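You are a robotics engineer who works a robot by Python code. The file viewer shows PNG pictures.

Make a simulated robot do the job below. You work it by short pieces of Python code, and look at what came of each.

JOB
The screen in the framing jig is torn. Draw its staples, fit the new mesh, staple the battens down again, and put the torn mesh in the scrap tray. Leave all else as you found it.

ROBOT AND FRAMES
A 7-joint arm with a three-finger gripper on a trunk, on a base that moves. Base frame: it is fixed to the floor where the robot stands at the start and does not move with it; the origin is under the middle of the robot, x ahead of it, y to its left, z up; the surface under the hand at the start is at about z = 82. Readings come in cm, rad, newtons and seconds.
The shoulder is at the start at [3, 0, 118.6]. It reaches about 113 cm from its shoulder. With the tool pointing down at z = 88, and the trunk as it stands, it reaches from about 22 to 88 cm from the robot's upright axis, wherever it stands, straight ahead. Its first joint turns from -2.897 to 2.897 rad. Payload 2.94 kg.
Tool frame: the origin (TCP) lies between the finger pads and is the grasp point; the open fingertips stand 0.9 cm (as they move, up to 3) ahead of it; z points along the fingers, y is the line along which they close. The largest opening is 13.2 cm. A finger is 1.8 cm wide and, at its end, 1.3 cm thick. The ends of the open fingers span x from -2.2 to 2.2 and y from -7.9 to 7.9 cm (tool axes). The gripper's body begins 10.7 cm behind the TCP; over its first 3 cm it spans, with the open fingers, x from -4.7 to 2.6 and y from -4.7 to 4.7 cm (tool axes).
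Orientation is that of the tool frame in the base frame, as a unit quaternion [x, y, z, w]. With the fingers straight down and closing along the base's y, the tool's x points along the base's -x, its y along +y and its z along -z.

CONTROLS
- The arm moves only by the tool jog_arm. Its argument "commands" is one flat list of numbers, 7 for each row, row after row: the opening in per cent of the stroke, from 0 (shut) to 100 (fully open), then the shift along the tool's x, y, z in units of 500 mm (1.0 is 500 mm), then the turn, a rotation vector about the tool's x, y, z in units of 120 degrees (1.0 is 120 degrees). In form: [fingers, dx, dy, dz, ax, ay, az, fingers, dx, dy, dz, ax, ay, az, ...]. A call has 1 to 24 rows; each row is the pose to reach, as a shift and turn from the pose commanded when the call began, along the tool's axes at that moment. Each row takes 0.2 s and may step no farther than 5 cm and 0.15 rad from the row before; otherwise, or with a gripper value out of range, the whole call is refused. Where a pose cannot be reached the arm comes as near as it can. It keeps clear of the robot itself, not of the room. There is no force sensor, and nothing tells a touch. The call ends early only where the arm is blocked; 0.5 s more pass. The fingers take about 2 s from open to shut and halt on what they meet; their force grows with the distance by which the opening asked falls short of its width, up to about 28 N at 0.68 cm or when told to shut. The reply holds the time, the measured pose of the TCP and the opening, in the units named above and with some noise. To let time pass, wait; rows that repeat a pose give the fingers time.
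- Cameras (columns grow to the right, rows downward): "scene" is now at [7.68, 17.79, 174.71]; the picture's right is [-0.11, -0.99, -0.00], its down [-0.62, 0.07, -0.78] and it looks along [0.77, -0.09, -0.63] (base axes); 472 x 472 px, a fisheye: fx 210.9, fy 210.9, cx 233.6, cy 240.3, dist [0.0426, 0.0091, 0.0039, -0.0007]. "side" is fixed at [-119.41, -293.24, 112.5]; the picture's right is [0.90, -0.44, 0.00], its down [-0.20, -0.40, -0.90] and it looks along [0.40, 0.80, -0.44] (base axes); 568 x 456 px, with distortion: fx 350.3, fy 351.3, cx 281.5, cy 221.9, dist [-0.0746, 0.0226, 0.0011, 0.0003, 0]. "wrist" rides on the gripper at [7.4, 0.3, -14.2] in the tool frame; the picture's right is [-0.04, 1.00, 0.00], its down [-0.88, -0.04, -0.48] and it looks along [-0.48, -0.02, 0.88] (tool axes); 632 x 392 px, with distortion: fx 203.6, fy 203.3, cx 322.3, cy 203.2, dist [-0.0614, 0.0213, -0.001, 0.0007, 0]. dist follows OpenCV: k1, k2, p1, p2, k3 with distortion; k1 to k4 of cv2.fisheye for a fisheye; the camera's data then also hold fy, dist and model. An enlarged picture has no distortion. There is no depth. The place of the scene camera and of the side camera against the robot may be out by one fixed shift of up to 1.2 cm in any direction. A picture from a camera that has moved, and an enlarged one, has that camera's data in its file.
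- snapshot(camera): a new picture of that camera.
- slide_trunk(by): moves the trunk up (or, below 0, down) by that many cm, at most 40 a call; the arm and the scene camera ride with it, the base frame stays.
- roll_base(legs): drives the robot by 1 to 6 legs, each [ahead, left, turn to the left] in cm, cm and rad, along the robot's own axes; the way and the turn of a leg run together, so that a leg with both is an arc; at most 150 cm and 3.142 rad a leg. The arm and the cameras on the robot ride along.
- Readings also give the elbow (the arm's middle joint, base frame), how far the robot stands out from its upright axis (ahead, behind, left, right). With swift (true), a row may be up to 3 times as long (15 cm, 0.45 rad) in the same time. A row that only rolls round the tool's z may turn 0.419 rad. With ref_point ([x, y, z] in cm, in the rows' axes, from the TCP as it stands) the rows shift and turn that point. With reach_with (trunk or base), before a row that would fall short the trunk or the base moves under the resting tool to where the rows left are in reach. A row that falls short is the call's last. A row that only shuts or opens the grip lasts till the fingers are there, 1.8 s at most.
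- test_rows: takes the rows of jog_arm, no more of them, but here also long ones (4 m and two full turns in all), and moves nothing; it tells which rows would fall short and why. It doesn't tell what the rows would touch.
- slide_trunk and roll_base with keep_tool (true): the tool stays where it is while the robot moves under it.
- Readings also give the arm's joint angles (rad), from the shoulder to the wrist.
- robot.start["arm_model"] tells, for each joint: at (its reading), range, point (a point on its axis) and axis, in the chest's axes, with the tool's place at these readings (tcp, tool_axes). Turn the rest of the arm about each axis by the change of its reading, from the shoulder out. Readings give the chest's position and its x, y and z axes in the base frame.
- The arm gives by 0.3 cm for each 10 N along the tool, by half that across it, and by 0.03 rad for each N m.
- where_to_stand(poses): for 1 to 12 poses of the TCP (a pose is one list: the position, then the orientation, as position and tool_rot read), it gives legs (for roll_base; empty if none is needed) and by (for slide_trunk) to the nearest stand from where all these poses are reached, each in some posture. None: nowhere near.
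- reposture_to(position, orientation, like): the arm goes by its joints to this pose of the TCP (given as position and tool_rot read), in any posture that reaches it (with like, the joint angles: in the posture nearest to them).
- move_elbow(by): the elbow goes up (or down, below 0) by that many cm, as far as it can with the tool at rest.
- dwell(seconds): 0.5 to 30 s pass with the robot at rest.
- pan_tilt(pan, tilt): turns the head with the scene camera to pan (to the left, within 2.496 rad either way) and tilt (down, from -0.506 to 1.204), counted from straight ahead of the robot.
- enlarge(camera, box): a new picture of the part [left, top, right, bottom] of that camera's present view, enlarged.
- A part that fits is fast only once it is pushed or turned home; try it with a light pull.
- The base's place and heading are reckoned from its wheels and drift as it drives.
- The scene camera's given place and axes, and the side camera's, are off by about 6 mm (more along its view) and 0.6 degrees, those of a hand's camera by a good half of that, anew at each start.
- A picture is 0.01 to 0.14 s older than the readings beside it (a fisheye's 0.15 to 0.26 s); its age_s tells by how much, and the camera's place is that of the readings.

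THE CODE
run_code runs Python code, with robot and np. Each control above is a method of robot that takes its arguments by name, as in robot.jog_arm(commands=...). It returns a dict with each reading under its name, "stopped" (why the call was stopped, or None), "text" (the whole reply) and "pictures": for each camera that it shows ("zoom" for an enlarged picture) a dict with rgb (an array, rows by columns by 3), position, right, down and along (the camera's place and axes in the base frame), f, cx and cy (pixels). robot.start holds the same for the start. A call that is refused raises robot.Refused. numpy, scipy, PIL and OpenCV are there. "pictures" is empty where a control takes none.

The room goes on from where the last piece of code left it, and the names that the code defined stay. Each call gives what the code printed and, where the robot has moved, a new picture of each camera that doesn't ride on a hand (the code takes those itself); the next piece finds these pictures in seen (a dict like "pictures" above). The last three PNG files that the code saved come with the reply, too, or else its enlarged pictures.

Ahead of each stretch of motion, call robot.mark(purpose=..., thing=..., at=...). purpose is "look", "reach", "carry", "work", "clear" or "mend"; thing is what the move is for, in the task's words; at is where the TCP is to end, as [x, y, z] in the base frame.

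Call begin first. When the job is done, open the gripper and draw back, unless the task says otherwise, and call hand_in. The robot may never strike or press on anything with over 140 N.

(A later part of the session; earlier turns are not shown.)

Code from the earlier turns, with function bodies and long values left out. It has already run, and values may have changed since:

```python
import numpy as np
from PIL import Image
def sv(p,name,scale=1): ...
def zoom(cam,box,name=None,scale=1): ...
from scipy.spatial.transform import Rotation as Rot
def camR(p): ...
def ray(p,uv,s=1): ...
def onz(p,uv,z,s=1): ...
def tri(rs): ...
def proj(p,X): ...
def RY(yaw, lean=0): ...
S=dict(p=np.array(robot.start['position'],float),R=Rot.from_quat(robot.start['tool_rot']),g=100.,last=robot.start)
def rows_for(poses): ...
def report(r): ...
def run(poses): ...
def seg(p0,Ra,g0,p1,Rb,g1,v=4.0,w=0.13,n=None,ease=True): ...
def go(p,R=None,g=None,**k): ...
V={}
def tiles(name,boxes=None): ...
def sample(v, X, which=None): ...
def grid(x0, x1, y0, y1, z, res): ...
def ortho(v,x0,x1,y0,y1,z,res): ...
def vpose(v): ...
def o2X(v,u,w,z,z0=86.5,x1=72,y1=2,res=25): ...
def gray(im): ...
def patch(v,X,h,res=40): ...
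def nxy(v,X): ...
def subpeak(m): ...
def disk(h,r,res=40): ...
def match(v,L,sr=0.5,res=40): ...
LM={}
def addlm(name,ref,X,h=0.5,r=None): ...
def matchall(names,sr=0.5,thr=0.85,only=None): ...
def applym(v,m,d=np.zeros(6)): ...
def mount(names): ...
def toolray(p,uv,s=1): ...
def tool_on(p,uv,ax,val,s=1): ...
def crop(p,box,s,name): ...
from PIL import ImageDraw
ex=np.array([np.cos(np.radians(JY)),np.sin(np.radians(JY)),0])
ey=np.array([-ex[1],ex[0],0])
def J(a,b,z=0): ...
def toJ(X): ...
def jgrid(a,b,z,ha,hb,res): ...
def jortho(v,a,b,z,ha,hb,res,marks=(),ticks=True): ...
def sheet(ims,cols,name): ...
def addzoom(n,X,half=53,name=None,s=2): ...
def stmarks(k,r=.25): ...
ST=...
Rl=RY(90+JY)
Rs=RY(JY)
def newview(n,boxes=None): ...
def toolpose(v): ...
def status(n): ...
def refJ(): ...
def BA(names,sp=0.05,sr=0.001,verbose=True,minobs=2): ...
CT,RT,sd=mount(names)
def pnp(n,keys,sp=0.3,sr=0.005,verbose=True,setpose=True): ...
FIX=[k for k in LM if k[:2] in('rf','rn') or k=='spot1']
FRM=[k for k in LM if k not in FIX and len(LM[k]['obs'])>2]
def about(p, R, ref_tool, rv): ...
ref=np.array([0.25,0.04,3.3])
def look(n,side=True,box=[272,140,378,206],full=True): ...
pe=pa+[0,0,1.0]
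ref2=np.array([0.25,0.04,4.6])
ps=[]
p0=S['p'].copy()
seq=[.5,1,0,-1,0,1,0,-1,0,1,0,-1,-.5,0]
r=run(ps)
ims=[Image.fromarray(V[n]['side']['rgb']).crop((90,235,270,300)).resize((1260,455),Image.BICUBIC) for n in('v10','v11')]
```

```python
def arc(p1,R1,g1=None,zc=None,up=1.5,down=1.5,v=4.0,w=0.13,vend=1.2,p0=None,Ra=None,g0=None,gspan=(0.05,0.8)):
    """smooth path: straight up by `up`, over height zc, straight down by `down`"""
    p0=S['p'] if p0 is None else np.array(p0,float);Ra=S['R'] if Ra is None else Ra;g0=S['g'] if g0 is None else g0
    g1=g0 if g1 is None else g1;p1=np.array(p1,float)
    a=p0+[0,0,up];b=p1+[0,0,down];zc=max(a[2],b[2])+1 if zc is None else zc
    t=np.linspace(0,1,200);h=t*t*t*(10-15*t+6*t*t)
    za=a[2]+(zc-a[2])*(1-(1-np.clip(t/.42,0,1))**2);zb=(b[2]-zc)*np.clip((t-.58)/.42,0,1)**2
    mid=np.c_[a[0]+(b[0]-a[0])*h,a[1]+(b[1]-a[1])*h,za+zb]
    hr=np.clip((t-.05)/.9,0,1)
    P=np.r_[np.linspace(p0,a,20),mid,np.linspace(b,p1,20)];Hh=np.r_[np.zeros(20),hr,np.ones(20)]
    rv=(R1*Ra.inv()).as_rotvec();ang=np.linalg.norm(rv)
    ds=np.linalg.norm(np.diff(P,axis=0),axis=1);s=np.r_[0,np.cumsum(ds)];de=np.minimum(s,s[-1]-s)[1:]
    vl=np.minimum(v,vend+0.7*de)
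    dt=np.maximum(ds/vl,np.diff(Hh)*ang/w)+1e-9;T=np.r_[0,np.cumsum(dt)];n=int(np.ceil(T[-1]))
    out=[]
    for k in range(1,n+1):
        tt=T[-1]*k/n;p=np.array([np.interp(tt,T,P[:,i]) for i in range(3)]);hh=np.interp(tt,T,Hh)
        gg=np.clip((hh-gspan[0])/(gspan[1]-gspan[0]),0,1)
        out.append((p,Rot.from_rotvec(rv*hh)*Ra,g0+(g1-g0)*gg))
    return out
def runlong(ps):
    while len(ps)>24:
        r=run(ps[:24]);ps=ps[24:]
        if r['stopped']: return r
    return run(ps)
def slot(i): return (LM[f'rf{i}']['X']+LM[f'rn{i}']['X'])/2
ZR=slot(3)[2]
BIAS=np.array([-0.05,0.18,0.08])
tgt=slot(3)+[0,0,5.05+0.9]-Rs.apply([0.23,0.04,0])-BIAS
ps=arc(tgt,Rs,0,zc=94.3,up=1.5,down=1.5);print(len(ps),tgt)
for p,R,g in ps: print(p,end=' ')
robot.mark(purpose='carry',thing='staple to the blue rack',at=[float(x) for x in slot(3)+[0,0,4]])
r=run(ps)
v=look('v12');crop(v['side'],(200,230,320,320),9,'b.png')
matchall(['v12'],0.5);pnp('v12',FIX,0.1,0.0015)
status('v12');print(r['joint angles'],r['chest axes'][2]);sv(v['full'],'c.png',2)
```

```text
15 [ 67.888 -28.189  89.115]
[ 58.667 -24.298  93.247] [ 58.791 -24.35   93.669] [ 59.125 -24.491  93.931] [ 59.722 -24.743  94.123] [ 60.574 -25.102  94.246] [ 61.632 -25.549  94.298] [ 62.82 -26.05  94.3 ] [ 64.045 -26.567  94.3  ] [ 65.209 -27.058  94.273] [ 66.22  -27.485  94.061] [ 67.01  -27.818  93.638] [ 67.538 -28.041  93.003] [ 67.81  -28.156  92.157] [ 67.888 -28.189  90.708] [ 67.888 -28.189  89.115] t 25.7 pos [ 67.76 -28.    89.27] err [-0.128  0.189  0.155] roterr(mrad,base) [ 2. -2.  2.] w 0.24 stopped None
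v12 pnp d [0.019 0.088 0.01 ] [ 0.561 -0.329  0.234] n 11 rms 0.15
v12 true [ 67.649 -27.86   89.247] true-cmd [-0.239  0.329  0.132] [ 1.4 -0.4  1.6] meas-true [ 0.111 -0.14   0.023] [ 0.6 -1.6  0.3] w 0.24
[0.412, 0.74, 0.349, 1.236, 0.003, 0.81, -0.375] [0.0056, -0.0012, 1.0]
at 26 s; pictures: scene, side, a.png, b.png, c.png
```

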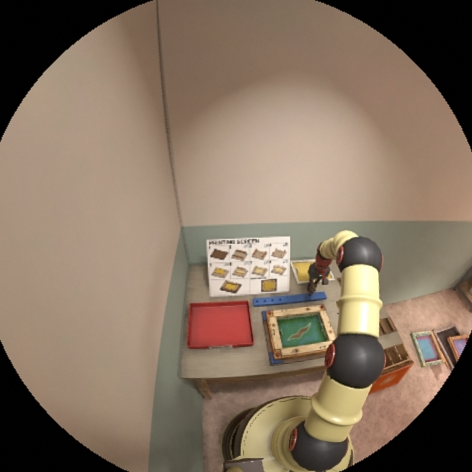

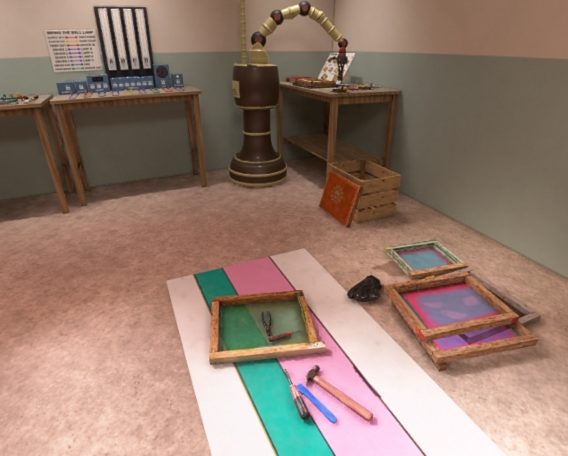

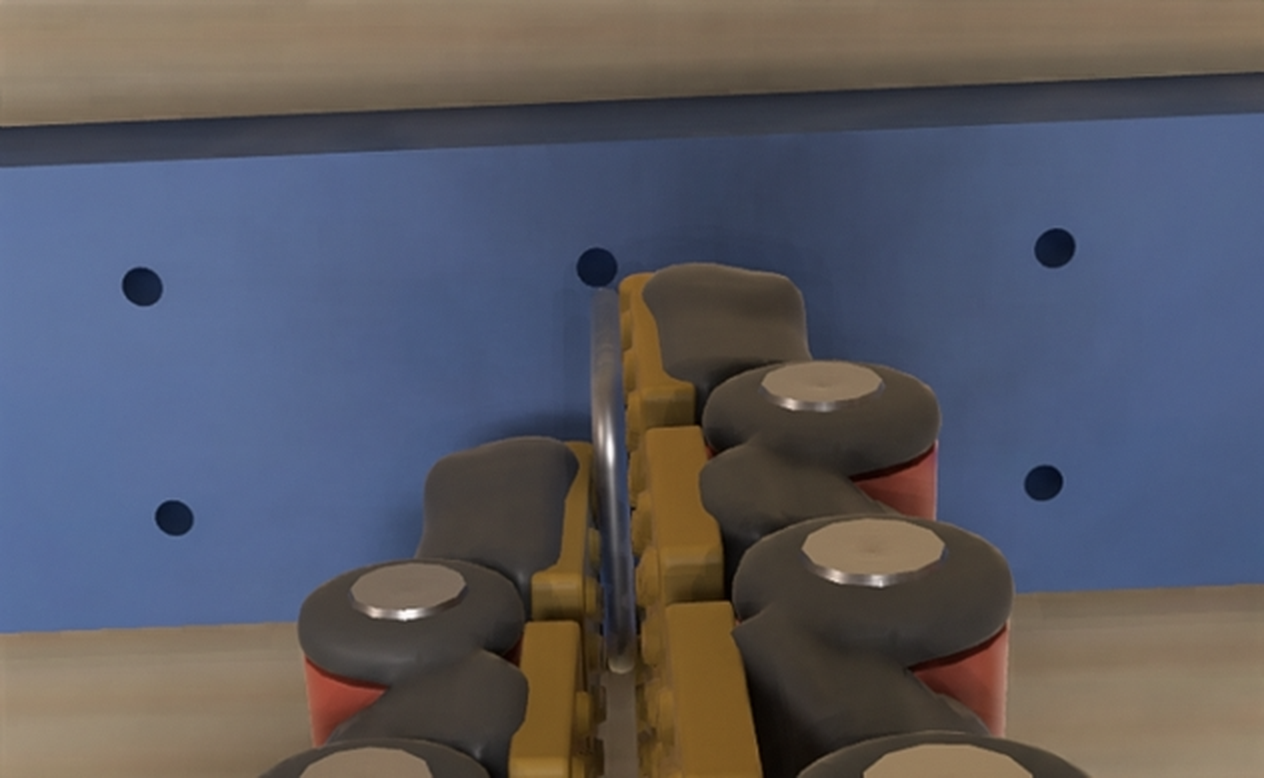

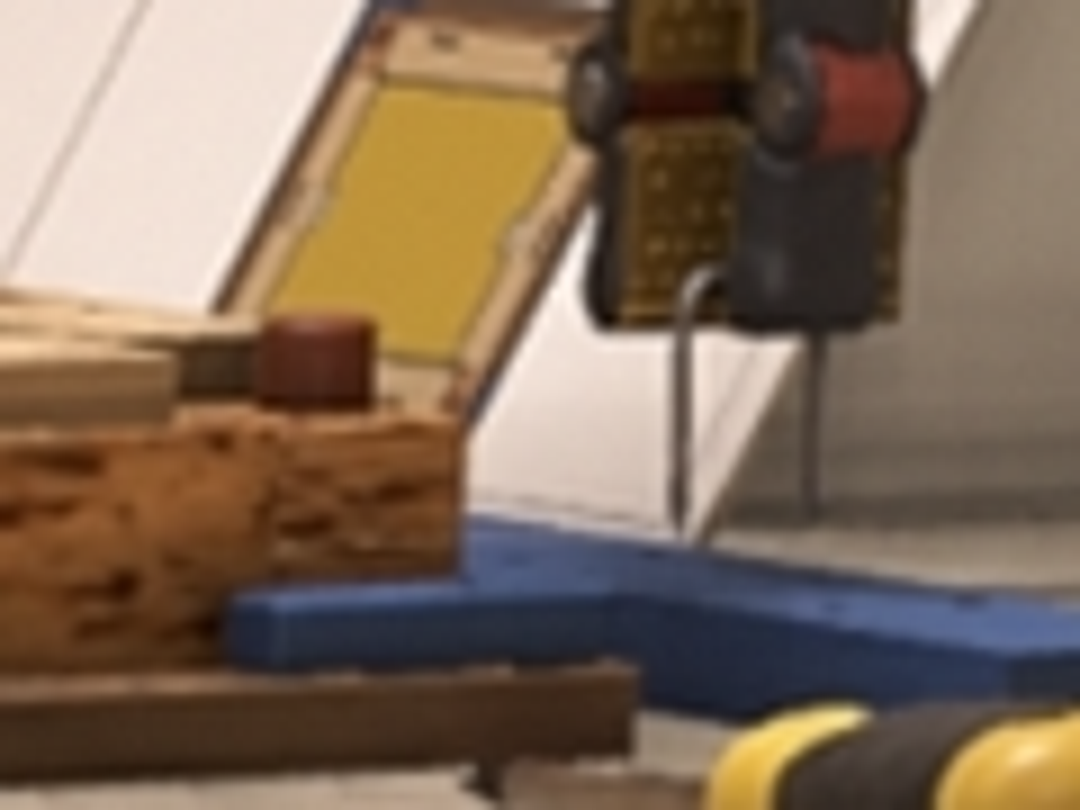

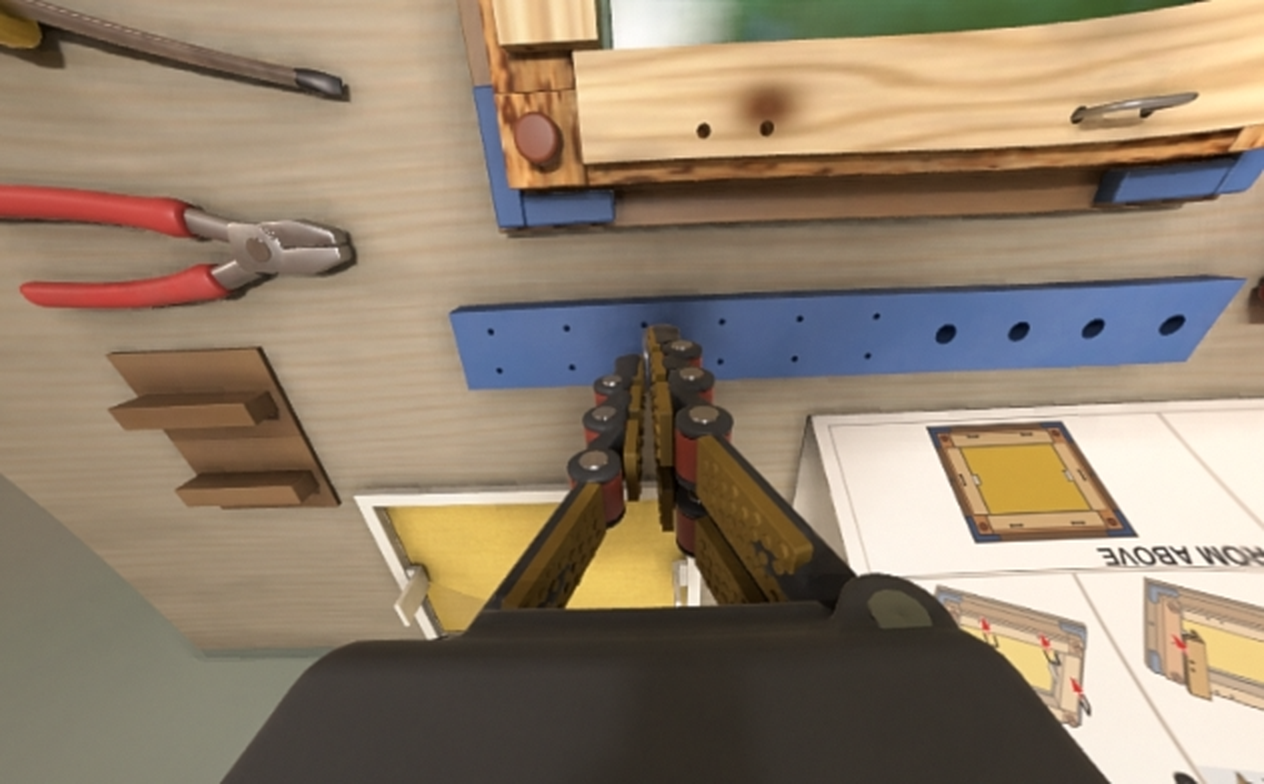

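```python
def tproj(p,Xt):
    c=(np.atleast_2d(Xt)-CT)@RT;return np.c_[p['cx']+p['f']*c[:,0]/c[:,2],p['cy']+p['f']*c[:,1]/c[:,2]]
def enh(p,box,s,name=None,marks=()):
    a=np.asarray(p['rgb'],np.float32)[box[1]:box[3],box[0]:box[2]];lo,hi=np.percentile(a,0.5),np.percentile(a,99.5)
    im=Image.fromarray(np.clip((a-lo)/(hi-lo)*255,0,255).astype(np.uint8)).resize(((box[2]-box[0])*s,(box[3]-box[1])*s),Image.BICUBIC)
    d=ImageDraw.Draw(im)
    for u,w,r in marks:
        u=(u-box[0]+.5)*s;w=(w-box[1]+.5)*s;d.ellipse([u-r*s,w-r*s,u+r*s,w+r*s],outline=(0,255,0))
    if name: im.save(name)
    return im
p=V['v12']['t'][0]
pt,Rt=toolpose(V['v12'])
for k in('rn3','rf3'): print(k,Rt.inv().apply(LM[k]['X']-pt))
for z in (5.2,5.45,5.6): print(z,tool_on(p,(605.5,301),2,z,2))
print('crown far',tool_on(p,(622,658),2,2.4,2))
print('v3 hole',tool_on(V['v3']['t'][0],(615,335),2,toolpose(V['v3'])[0][2]-86.86,2))
print('v4 hole',tool_on(V['v4']['t'][0],(606,334),2,toolpose(V['v4'])[0][2]-86.86,2))
sheet([enh(V['v12']['t'][0],(275,110,335,190),10),enh(V['v11']['t'][0],(275,110,335,190),10)],2,'a.png')
enh(V['v12']['side'],(262,250,305,300),20,'b.png')
zoom('scene',[288,268,344,324],'c.png',2)
```

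```text
rn3 [ 1.138 -0.109  6.002]
rf3 [-1.063 -0.111  6.002]
5.2 [ 1.08  -0.039  5.2  ]
5.45 [ 1.    -0.042  5.45 ]
5.6 [ 0.953 -0.043  5.6  ]
crown far [-0.913 -0.004  2.4  ]
v3 hole [1.253 0.04  3.779]
v4 hole [ 1.436 -0.025  3.268]
at 26 s; pictures: a.png, b.png, c.png
```

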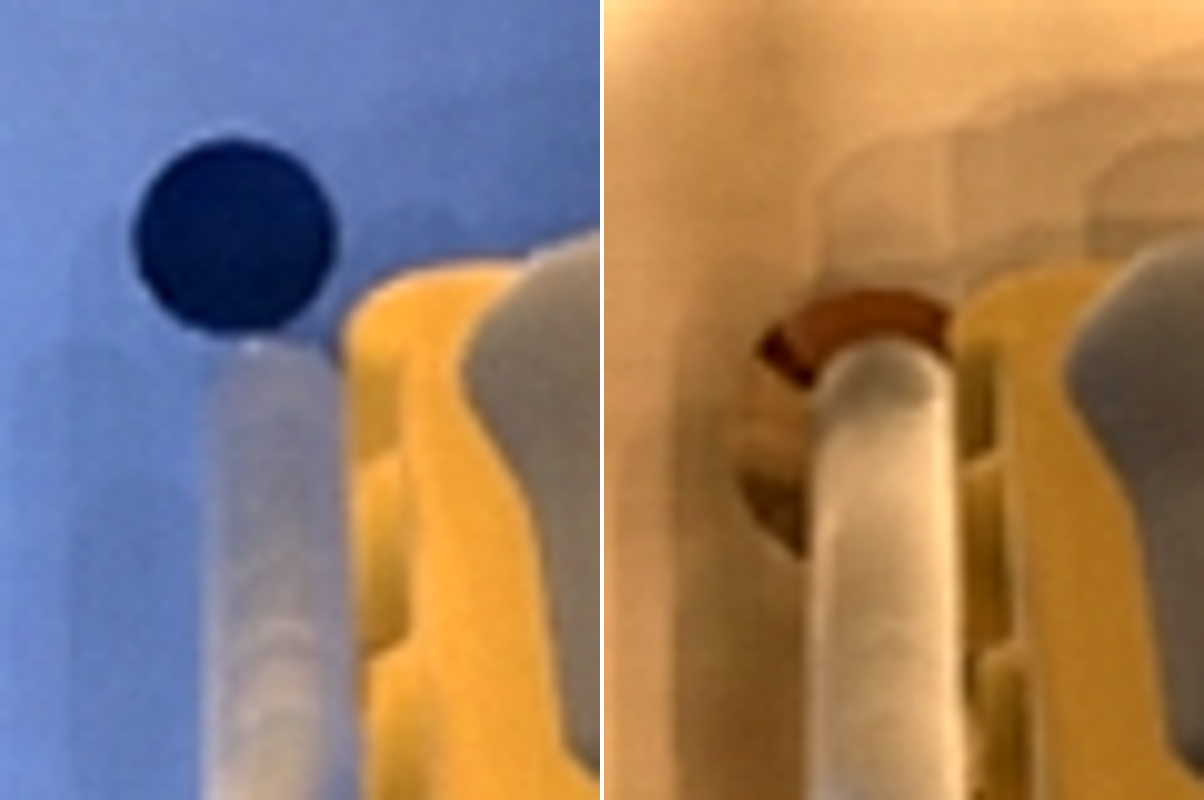

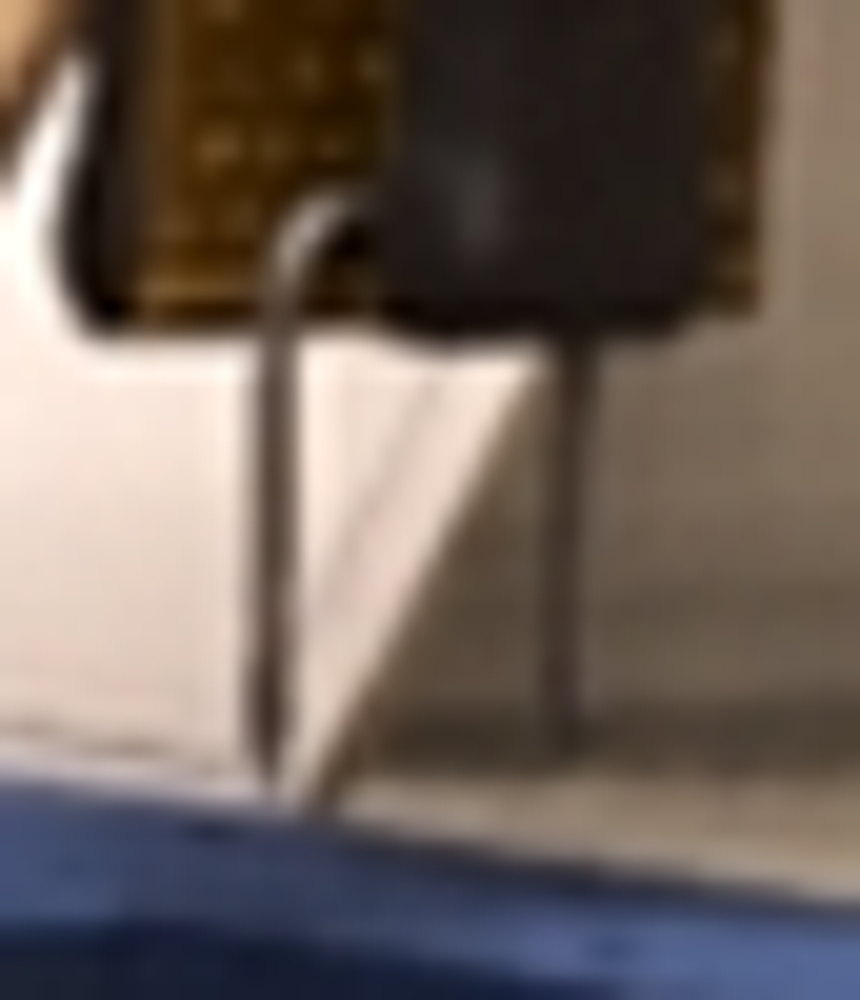

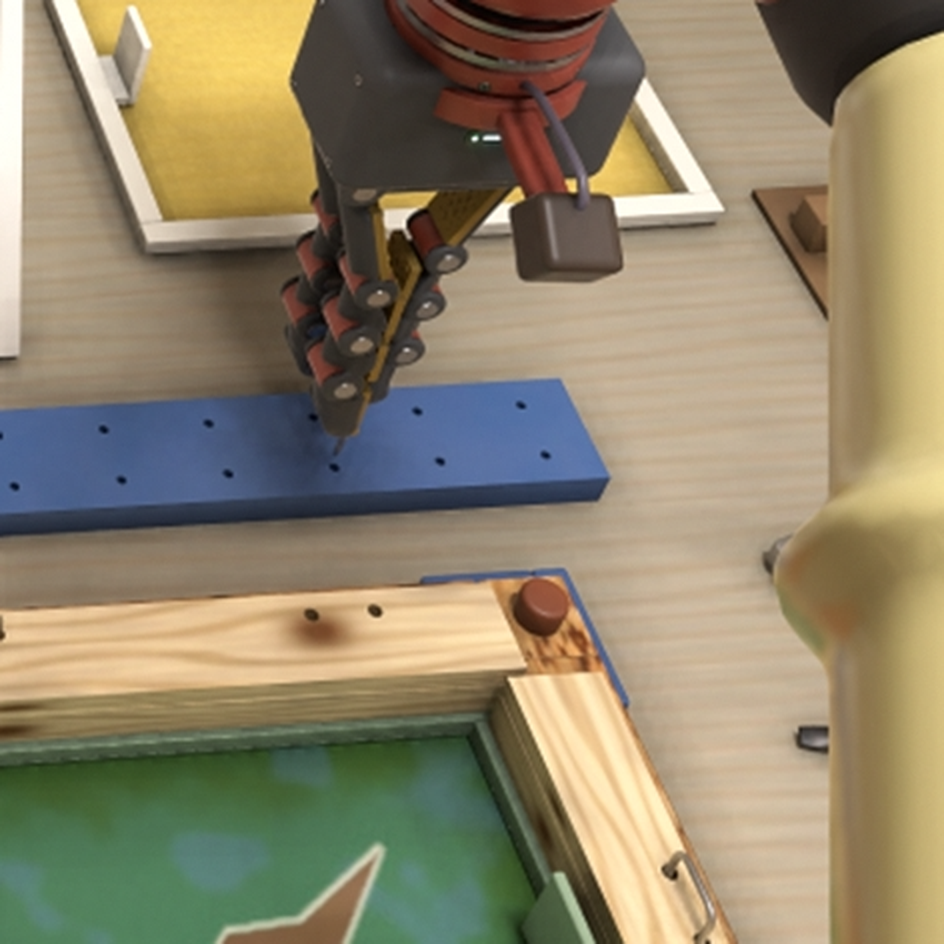

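```python
p0=S['p']+Rs.apply([0.04,-0.075,0])
r=run([(p0+[0,0,-.25],Rs,0),(p0+[0,0,-.6],Rs,0),(p0+[0,0,-.95],Rs,0),(p0+[0,0,-1.2],Rs,0)])
v=look('v13');crop(v['side'],(200,230,320,320),9,'b.png')
matchall(['v13'],0.5);pnp('v13',FIX,0.1,0.0015)
pt,Rt=status('v13');print(r['joint angles'],r['chest axes'][2])
for k in('rn3','rf3'): print(k,Rt.inv().apply(LM[k]['X']-pt))
```

```text
t 26.8 pos [ 67.65 -28.16  88.  ] err [-0.195  0.102  0.085] roterr(mrad,base) [ 2. -0.  2.] w 0.24 stopped None
v13 pnp d [0.071 0.092 0.007] [ 1.422 -0.305 -0.916] n 10 rms 0.14
v13 true [ 67.637 -27.955  88.027] true-cmd [-0.208  0.307  0.112] [ 1.9 -0.8  2.3] meas-true [ 0.013 -0.205 -0.027] [ 0.1  0.8 -0.3] w 0.24
[0.412, 0.757, 0.354, 1.227, 0.003, 0.798, -0.377] [0.0059, -0.0014, 1.0]
rn3 [ 1.13  -0.013  4.781]
rf3 [-1.07  -0.016  4.782]
at 27 s; pictures: scene, side, a.png, b.png
```

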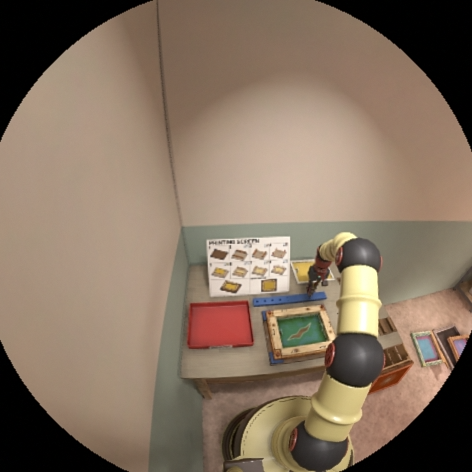

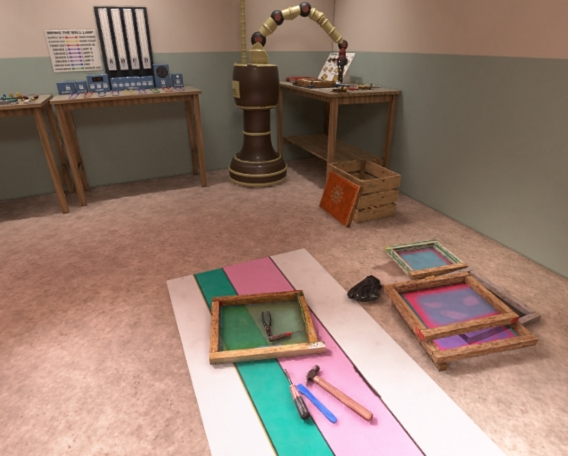

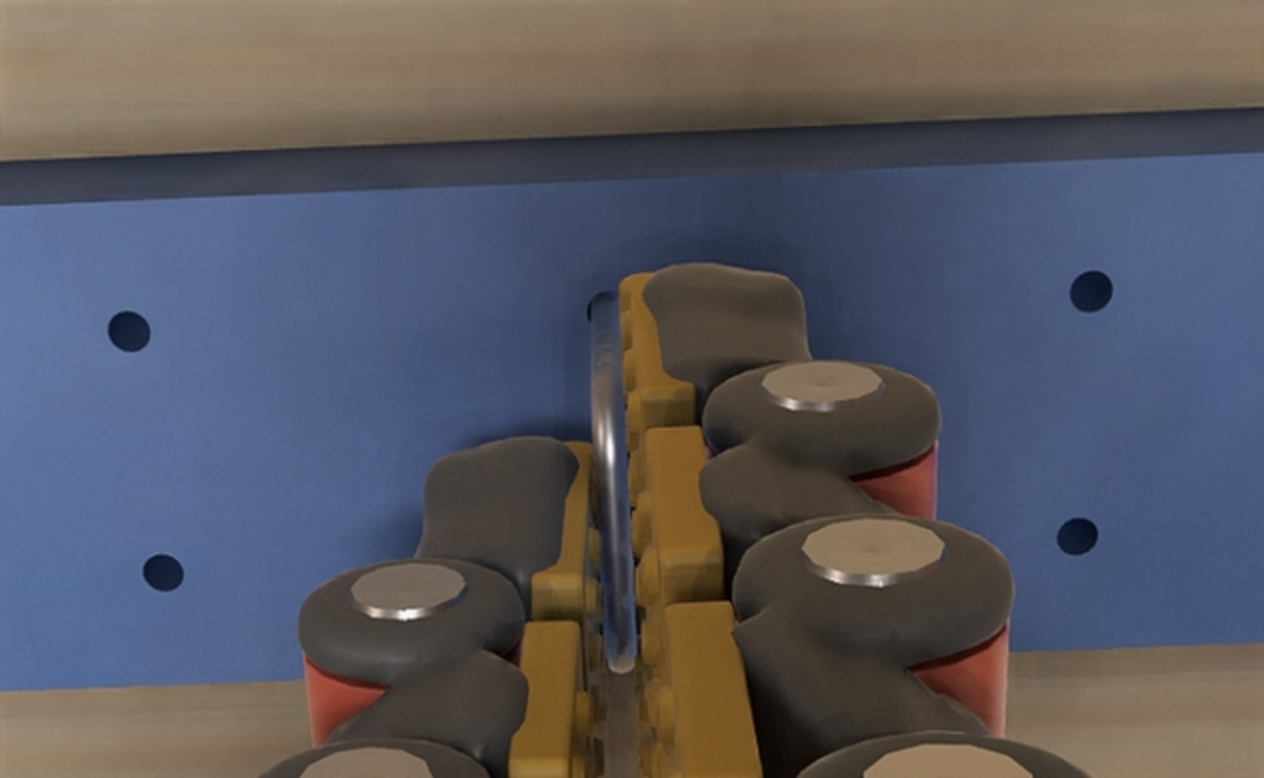

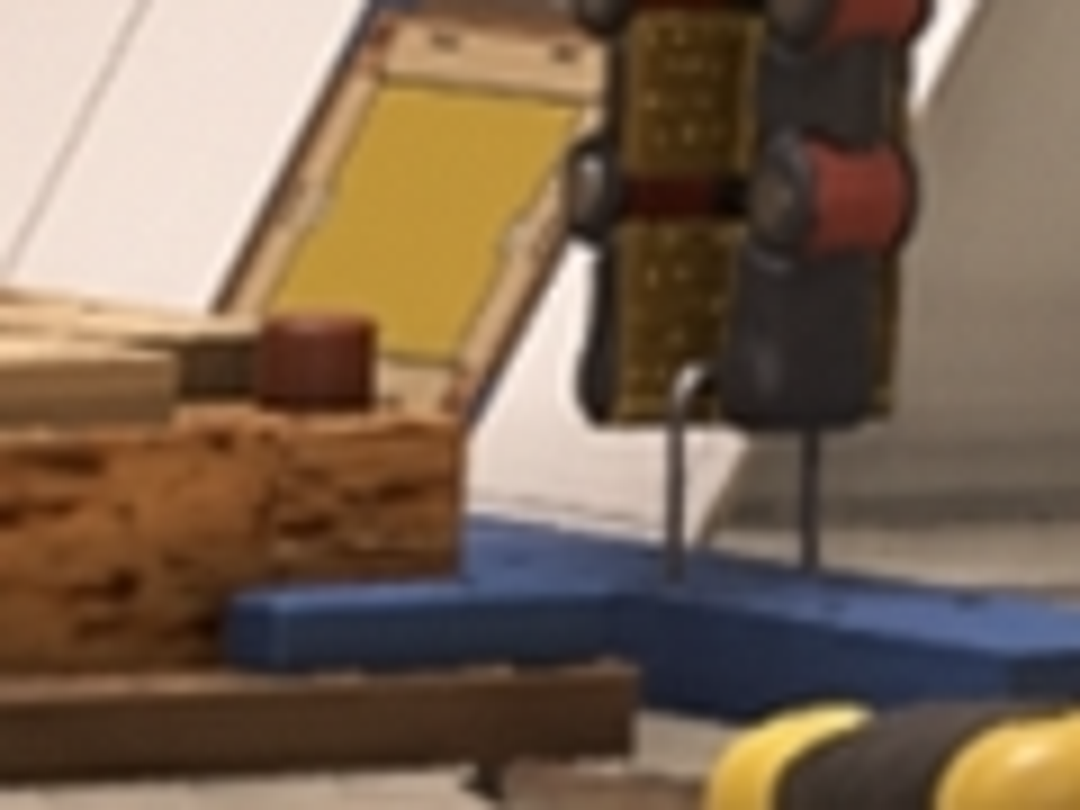

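```python
p0=S['p']+[0,0,-0.5]
def stmeas(v,k,ha=None):
    a,b,al=ST[k]
    return jortho(v,a,b,86.86,1.0 if al else 2.1,2.1 if al else 1.0,150,stmarks(k))
robot.mark(purpose='clear',thing='staple in the blue rack',at=[float(x) for x in p0+[0,0,3]])
r=run([(p0,Rs,0),(p0,Rs,9)])
RACKP={3:S['p'].copy()}
v=look('v14');crop(v['side'],(200,230,320,320),9,'b.png')
addzoom('v14',J(10.5,6.5,87));addzoom('v14',J(10.5,-6.5,87))
matchall(['v14'],0.5);pnp('v14',FIX,0.1,0.0015);status('v14')
sheet([stmeas(v,'FL'),stmeas(v,'FR')],1,'c.png')
```

```text
t 27.7 pos [ 67.52 -28.1   87.61] err [-0.325  0.162  0.195] roterr(mrad,base) [ 2. -0.  2.] w 1.23 stopped None
v14 pnp d [0.042 0.022 0.119] [ 1.244 -0.537 -0.486] n 9 rms 0.15
v14 true [ 67.624 -27.932  87.507] true-cmd [-0.221  0.33   0.091] [ 2.2 -0.6  2. ] meas-true [-0.104 -0.168  0.103] [-0.2  0.5 -0. ] w 1.23
at 28 s; pictures: scene, side, a.png, b.png, c.png
```

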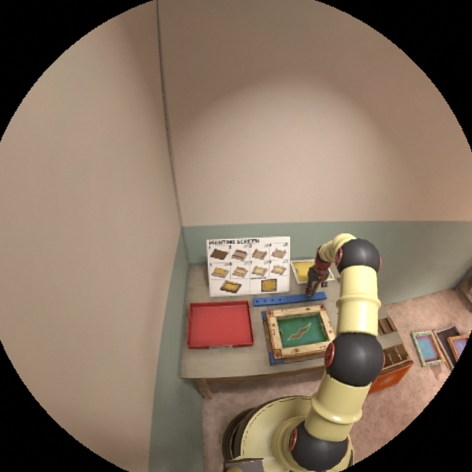

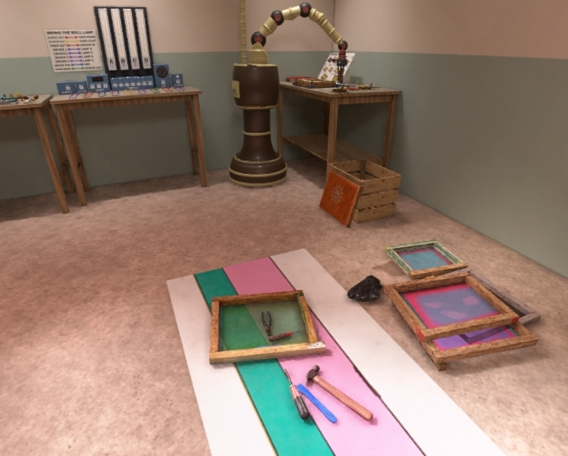

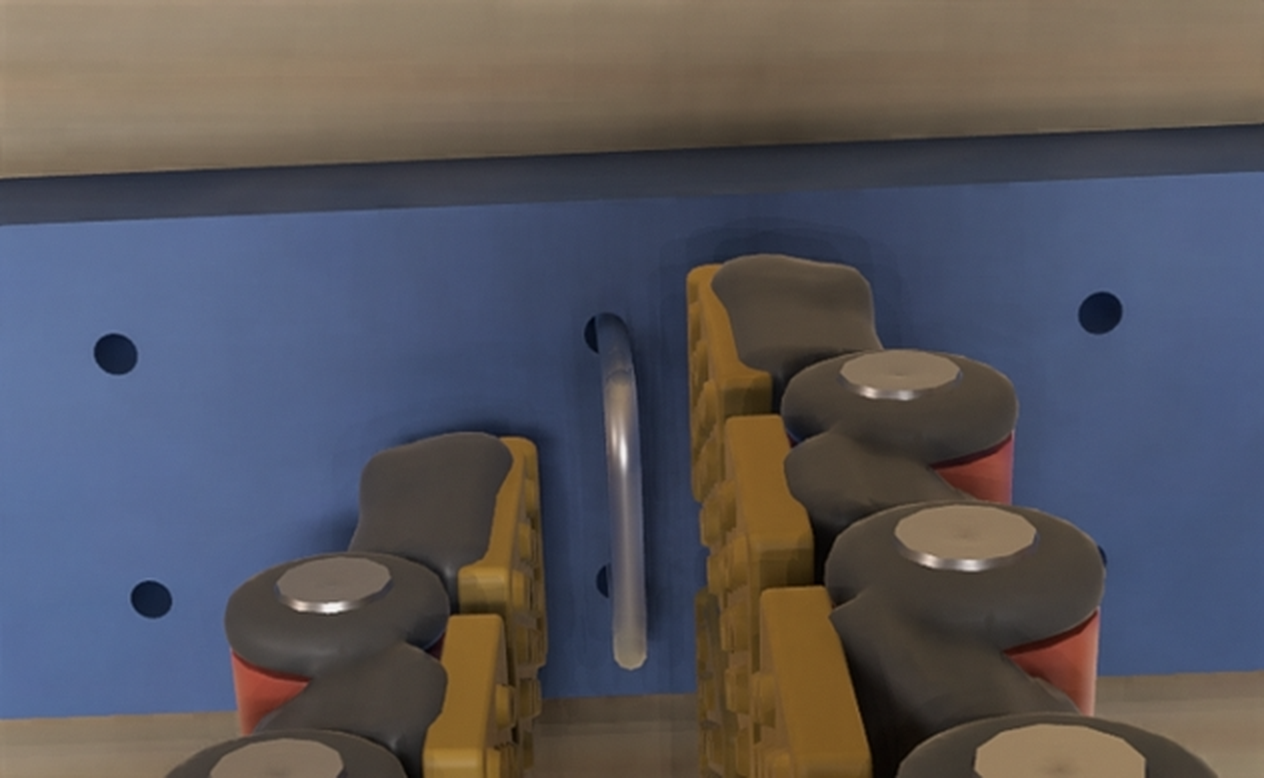

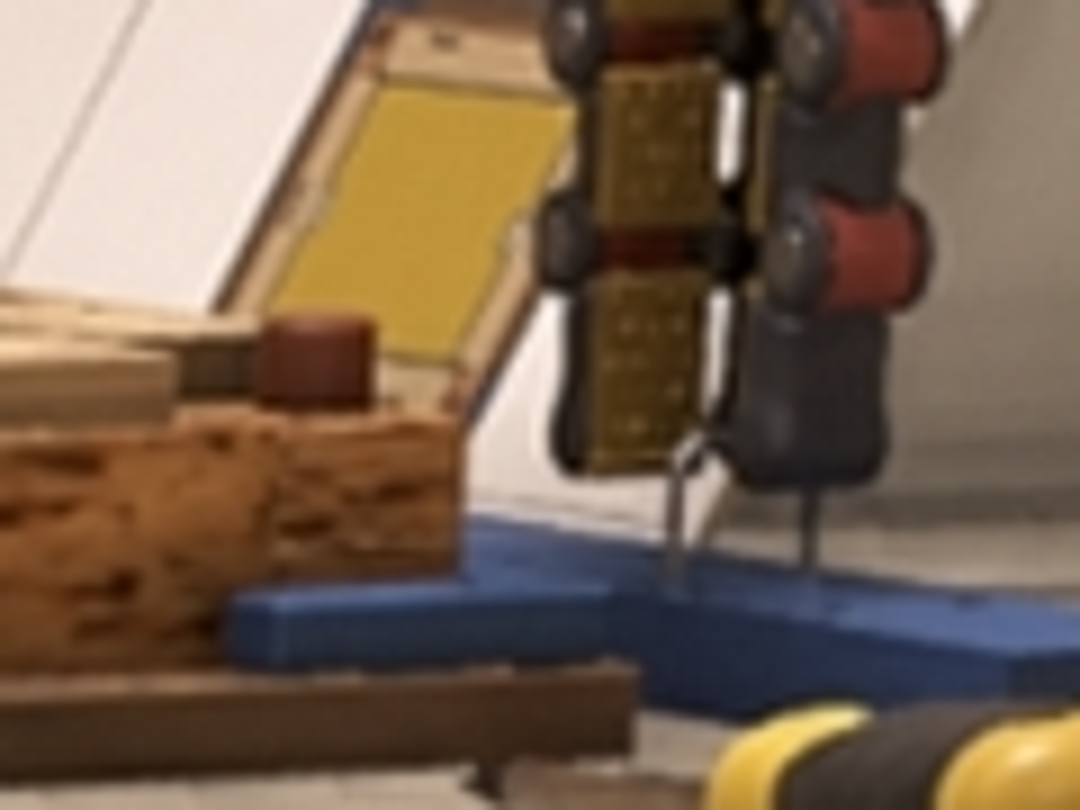

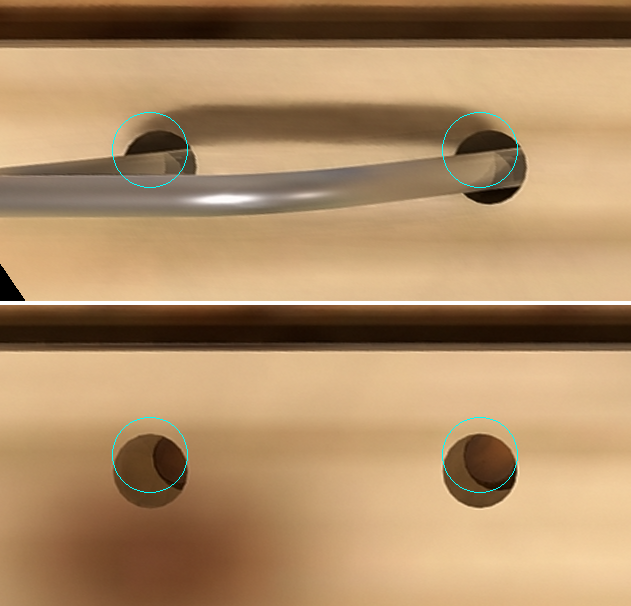

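```python
ST['FL']=[10.41,6.46,1]
GT=np.array([0.22,-0.02,0])
tgt=J(*ST['FL'][:2],90.05)-Rl.apply(GT)-np.array([-0.03,0.08,0.12])
ps=arc(tgt,Rl,9,zc=93.0,up=3.0,down=1.8);print(len(ps))
for p,R,g in ps: print(toJ(p),end=' ')
robot.mark(purpose='reach',thing='staple of the far batten, left',at=[float(x) for x in tgt])
r=run(ps)
cnt=[15]
def see(side=True,fix=True,box=[272,140,378,206],sidebox=None):
    n='v%d'%cnt[0];cnt[0]+=1
    v=look(n,side=side,box=box)
    matchall([n],0.5,only=FIX)
    if fix: pnp(n,FIX,0.1,0.0015)
    v['name']=n;v['pt'],v['Rt']=status(n);print(S['last']['joint angles'],S['last']['chest axes'][2])
    return v
def sidecrop(v,X,name='b.png',w=130,h=80,s=8):
    u,ww=proj(v['side'],X)[0]+SOFF
    box=(int(u-w/2),int(ww-h/2),int(u+w/2),int(ww+h/2));im=Image.fromarray(v['side']['rgb']).crop(box).resize((w*s,h*s),Image.BICUBIC)
    if name: im.save(name)
    return im
SOFF=np.array([9.5,-30.5])
v=see();sidecrop(v,J(10.4,0,87),w=180,s=6)
print('staple in tool',v['Rt'].inv().apply(J(*ST['FL'][:2],86.86)-v['pt']))
```

```text
15
[ 19.757 -10.32   89.202] [ 19.714 -10.243  91.31 ] [19.49  -9.837 91.962] [18.999 -8.947 92.456] [18.223 -7.54  92.792] [17.197 -5.679 92.969] [15.994 -3.499 93.   ] [14.715 -1.18  93.   ] [13.467  1.082 92.998] [12.357  3.095 92.944] [11.47   4.704 92.811] [10.859  5.811 92.601] [10.53   6.407 92.312] [10.423  6.601 91.59 ] [10.423  6.601 89.93 ] t 31.9 pos [ 59.14 -10.81  89.92] err [-0.055  0.171 -0.01 ] roterr(mrad,base) [-1.3  4.3  0.4] w 1.23 stopped None
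v15 pnp d [-0.058  0.009 -0.031] [-0.049  0.328 -0.262] n 6 rms 0.06
v15 true [ 59.261 -10.804  89.929] true-cmd [ 0.066  0.177 -0.001] [-1.9  1.2  2. ] meas-true [-0.121 -0.006 -0.009] [ 0.5  3.1 -1.6] w 1.23
[0.192, 0.431, 0.508, 1.602, -0.002, 0.599, -1.723] [0.0051, 0.0, 1.0]
staple in tool [0.314 0.069 3.07 ]
at 32 s; pictures: scene, side, a.png, b.png
```

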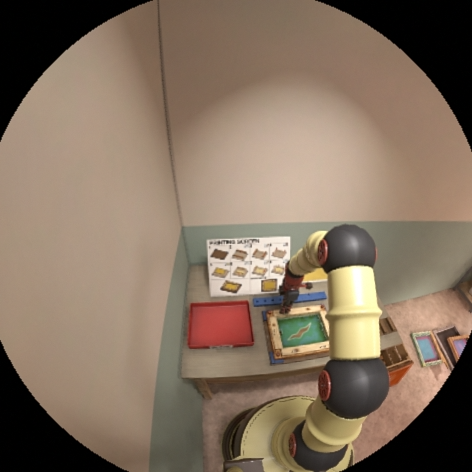

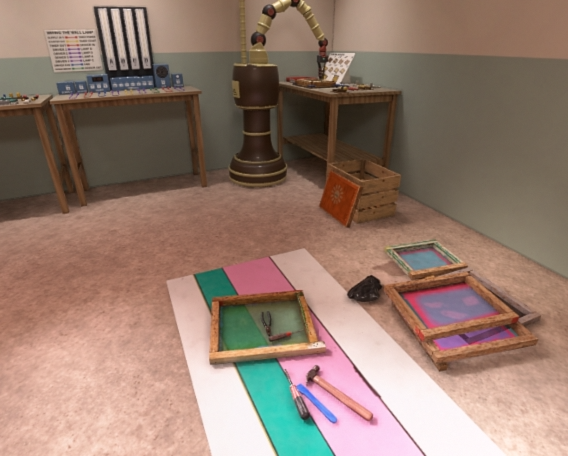

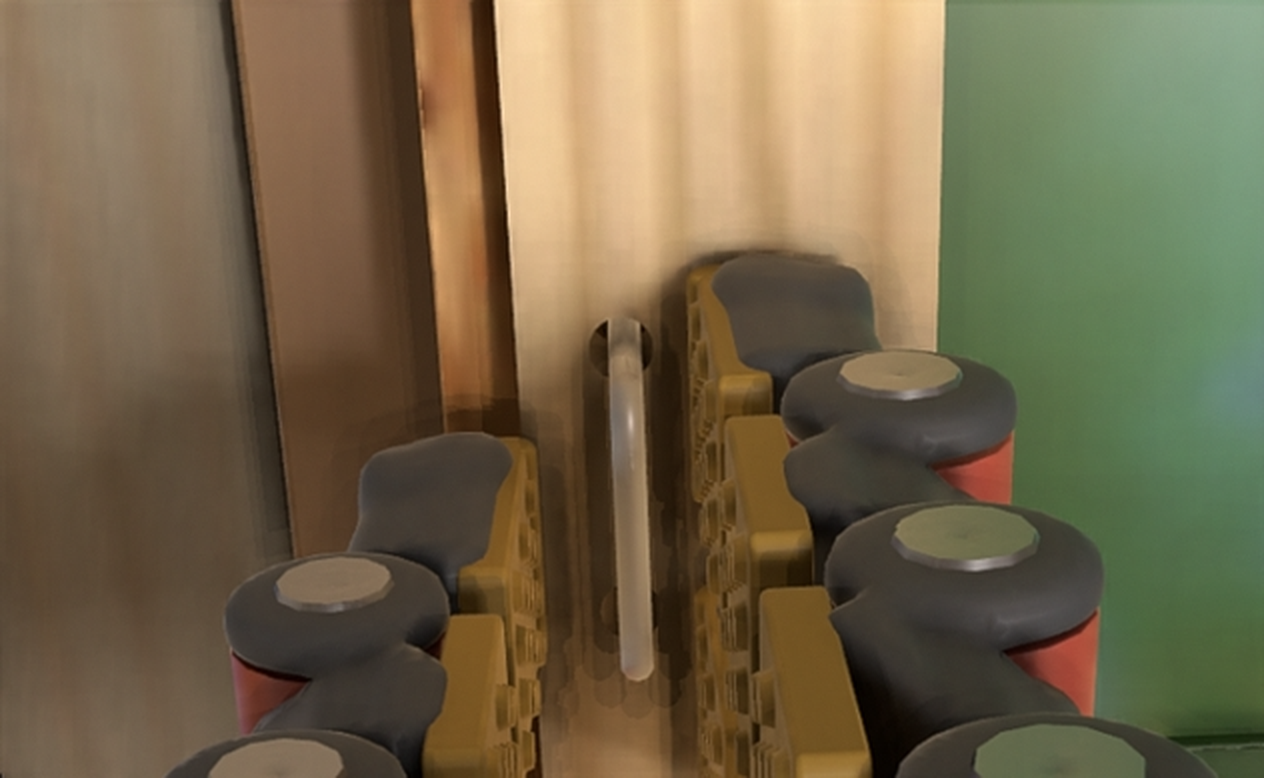

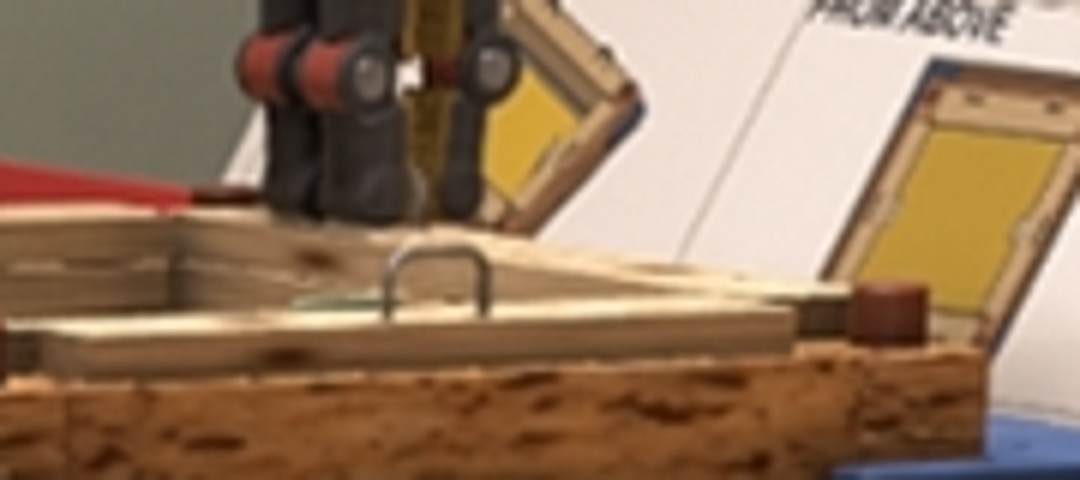

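```python
def draw_rows(p0,R,amp=0.09,ncyc=4,z0=0.4,z1=1.6,gx=0.25):
    ax=R.apply([0,1,0]);seq=[.6]+[1,0,-1,0]*ncyc
    ps=[]
    for k,a in enumerate(seq):
        p,Rr=about(p0+[0,0,z0+(z1-z0)*k/(len(seq)-1)],R,np.array([gx,0,4.8]),amp*a*ax);ps.append((p,Rr,0))
    return ps
p0=S['p']+Rl.apply([0,0.09,0])+[0,0,0.05]
robot.mark(purpose='work',thing='staple of the far batten, left',at=[float(x) for x in p0+[0,0,1.6]])
r=run([(p0,Rl,9),(p0,Rl,0),(p0,Rl,0)]+draw_rows(p0,Rl))
v=see();sidecrop(v,J(10.4,0,87),w=180,s=6)
```

```text
t 37.2 pos [ 59.12 -10.83  91.84] err [0.015 0.148 0.26 ] roterr(mrad,base) [-0.1 -2.8 -2.5] w 0.25 stopped None
v16 pnp d [-0.074 -0.03   0.01 ] [-0.33   0.394 -0.171] n 6 rms 0.07
v16 true [ 59.188 -10.866  91.843] true-cmd [0.082 0.111 0.263] [ 0.9 -2.7 -1.7] meas-true [-0.068  0.036 -0.003] [-0.9 -0.1 -0.7] w 0.25
[0.194, 0.431, 0.438, 1.653, 0.003, 0.614, -1.726] [0.0049, -0.0002, 1.0]
at 37 s; pictures: scene, side, a.png, b.png
```

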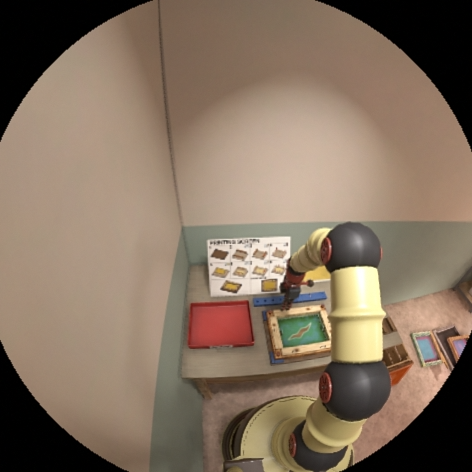

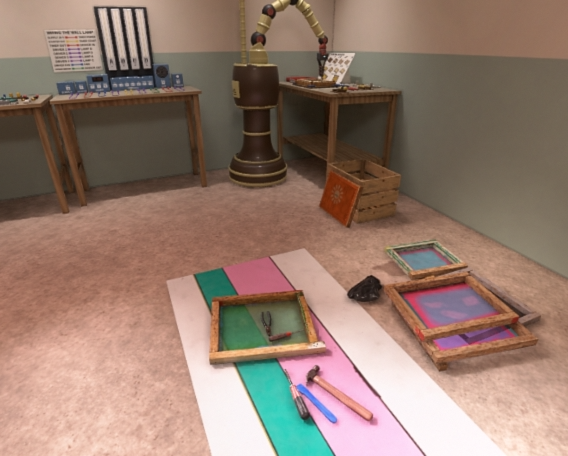

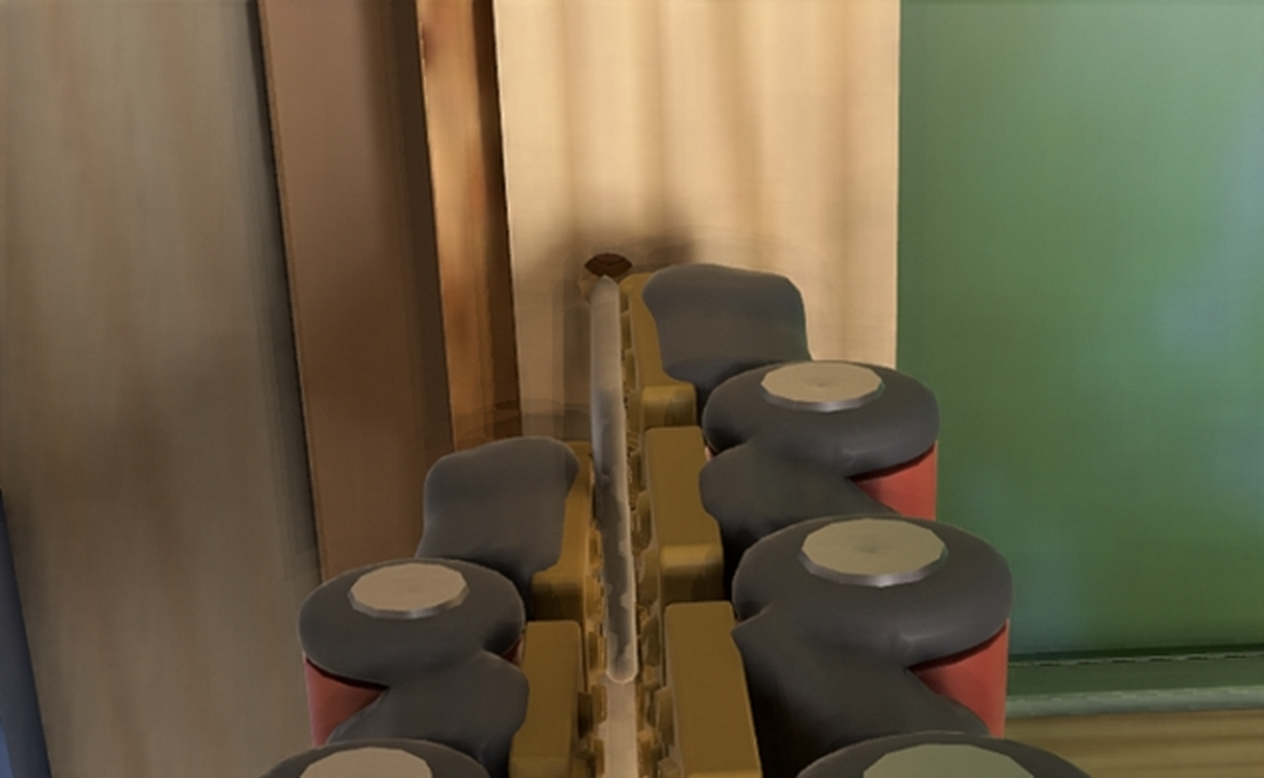

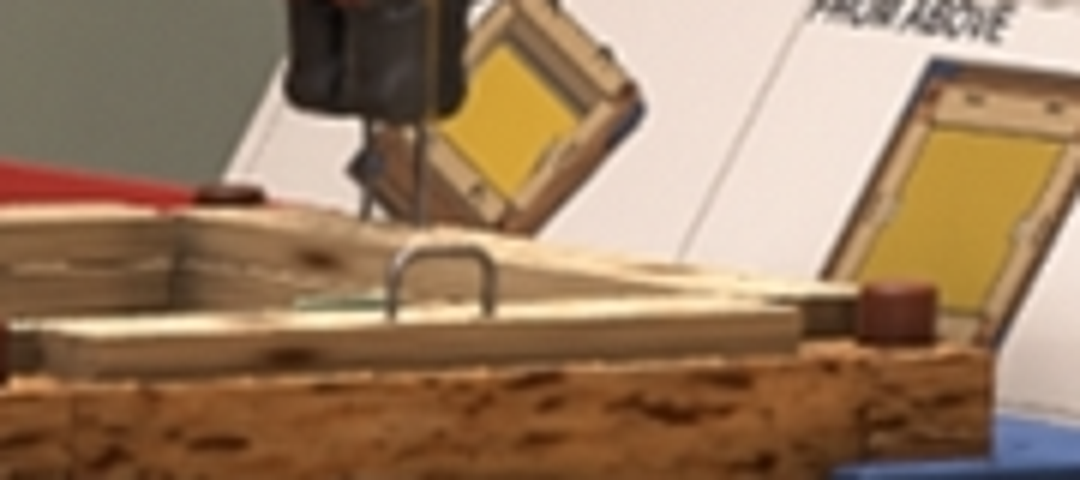

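```python
p=v['t'][0];print(tool_on(p,(605,276),2,5.3,2),tool_on(p,(605,290),2,4.98,2))
def to_rack(i,tipx,tipy,ztip,bias,up=1.3,zc=94.0,gap=0.45):
    tgt=slot(i)+[0,0,ztip+gap]-Rs.apply([tipx-1.1,tipy,0])-np.array(bias)
    ps=arc(tgt,Rs,0,zc=zc,up=up,down=2.0);print(len(ps))
    robot.mark(purpose='carry',thing='staple to the blue rack',at=[float(x) for x in tgt-[0,0,gap+1.1]])
    runlong(ps)
    v=see();rackinfo(v,i);return v
def rackinfo(v,i):
    for k in(f'rn{i}',f'rf{i}'): print(k,v['Rt'].inv().apply(LM[k]['X']-v['pt']))
    a=enh(v['t'][0],(270,105,335,185),8);b=sidecrop(v,slot(i)+[0,0,1.5],None,w=65,h=53,s=12)
    sheet([a,b],2,'b.png')
v=to_rack(0,1.3,-0.03,5.3,[-0.18,0.3,0.1])
```

```text
[ 1.267 -0.035  5.3  ] [ 1.245 -0.037  4.98 ]
15
t 40.6 pos [ 68.49 -16.02  88.91] err [0.025 0.227 0.015] roterr(mrad,base) [ 2. -2. -2.] w 0.25 stopped None
v17 pnp d [ 0.085 -0.027  0.009] [ 0.105 -0.41   0.852] n 9 rms 0.09
v17 true [ 68.601 -15.864  88.886] true-cmd [ 0.136  0.383 -0.01 ] [ 1.6 -3.1 -1.4] meas-true [-0.111 -0.156  0.024] [ 0.4  1.  -0.7] w 0.25
[0.243, 0.684, 0.361, 1.346, 0.007, 0.744, -0.206] [0.006, -0.0004, 1.0]
rn0 [ 1.63  -0.139  5.635]
rf0 [-0.572 -0.133  5.642]
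at 41 s; pictures: scene, side, a.png, b.png
```

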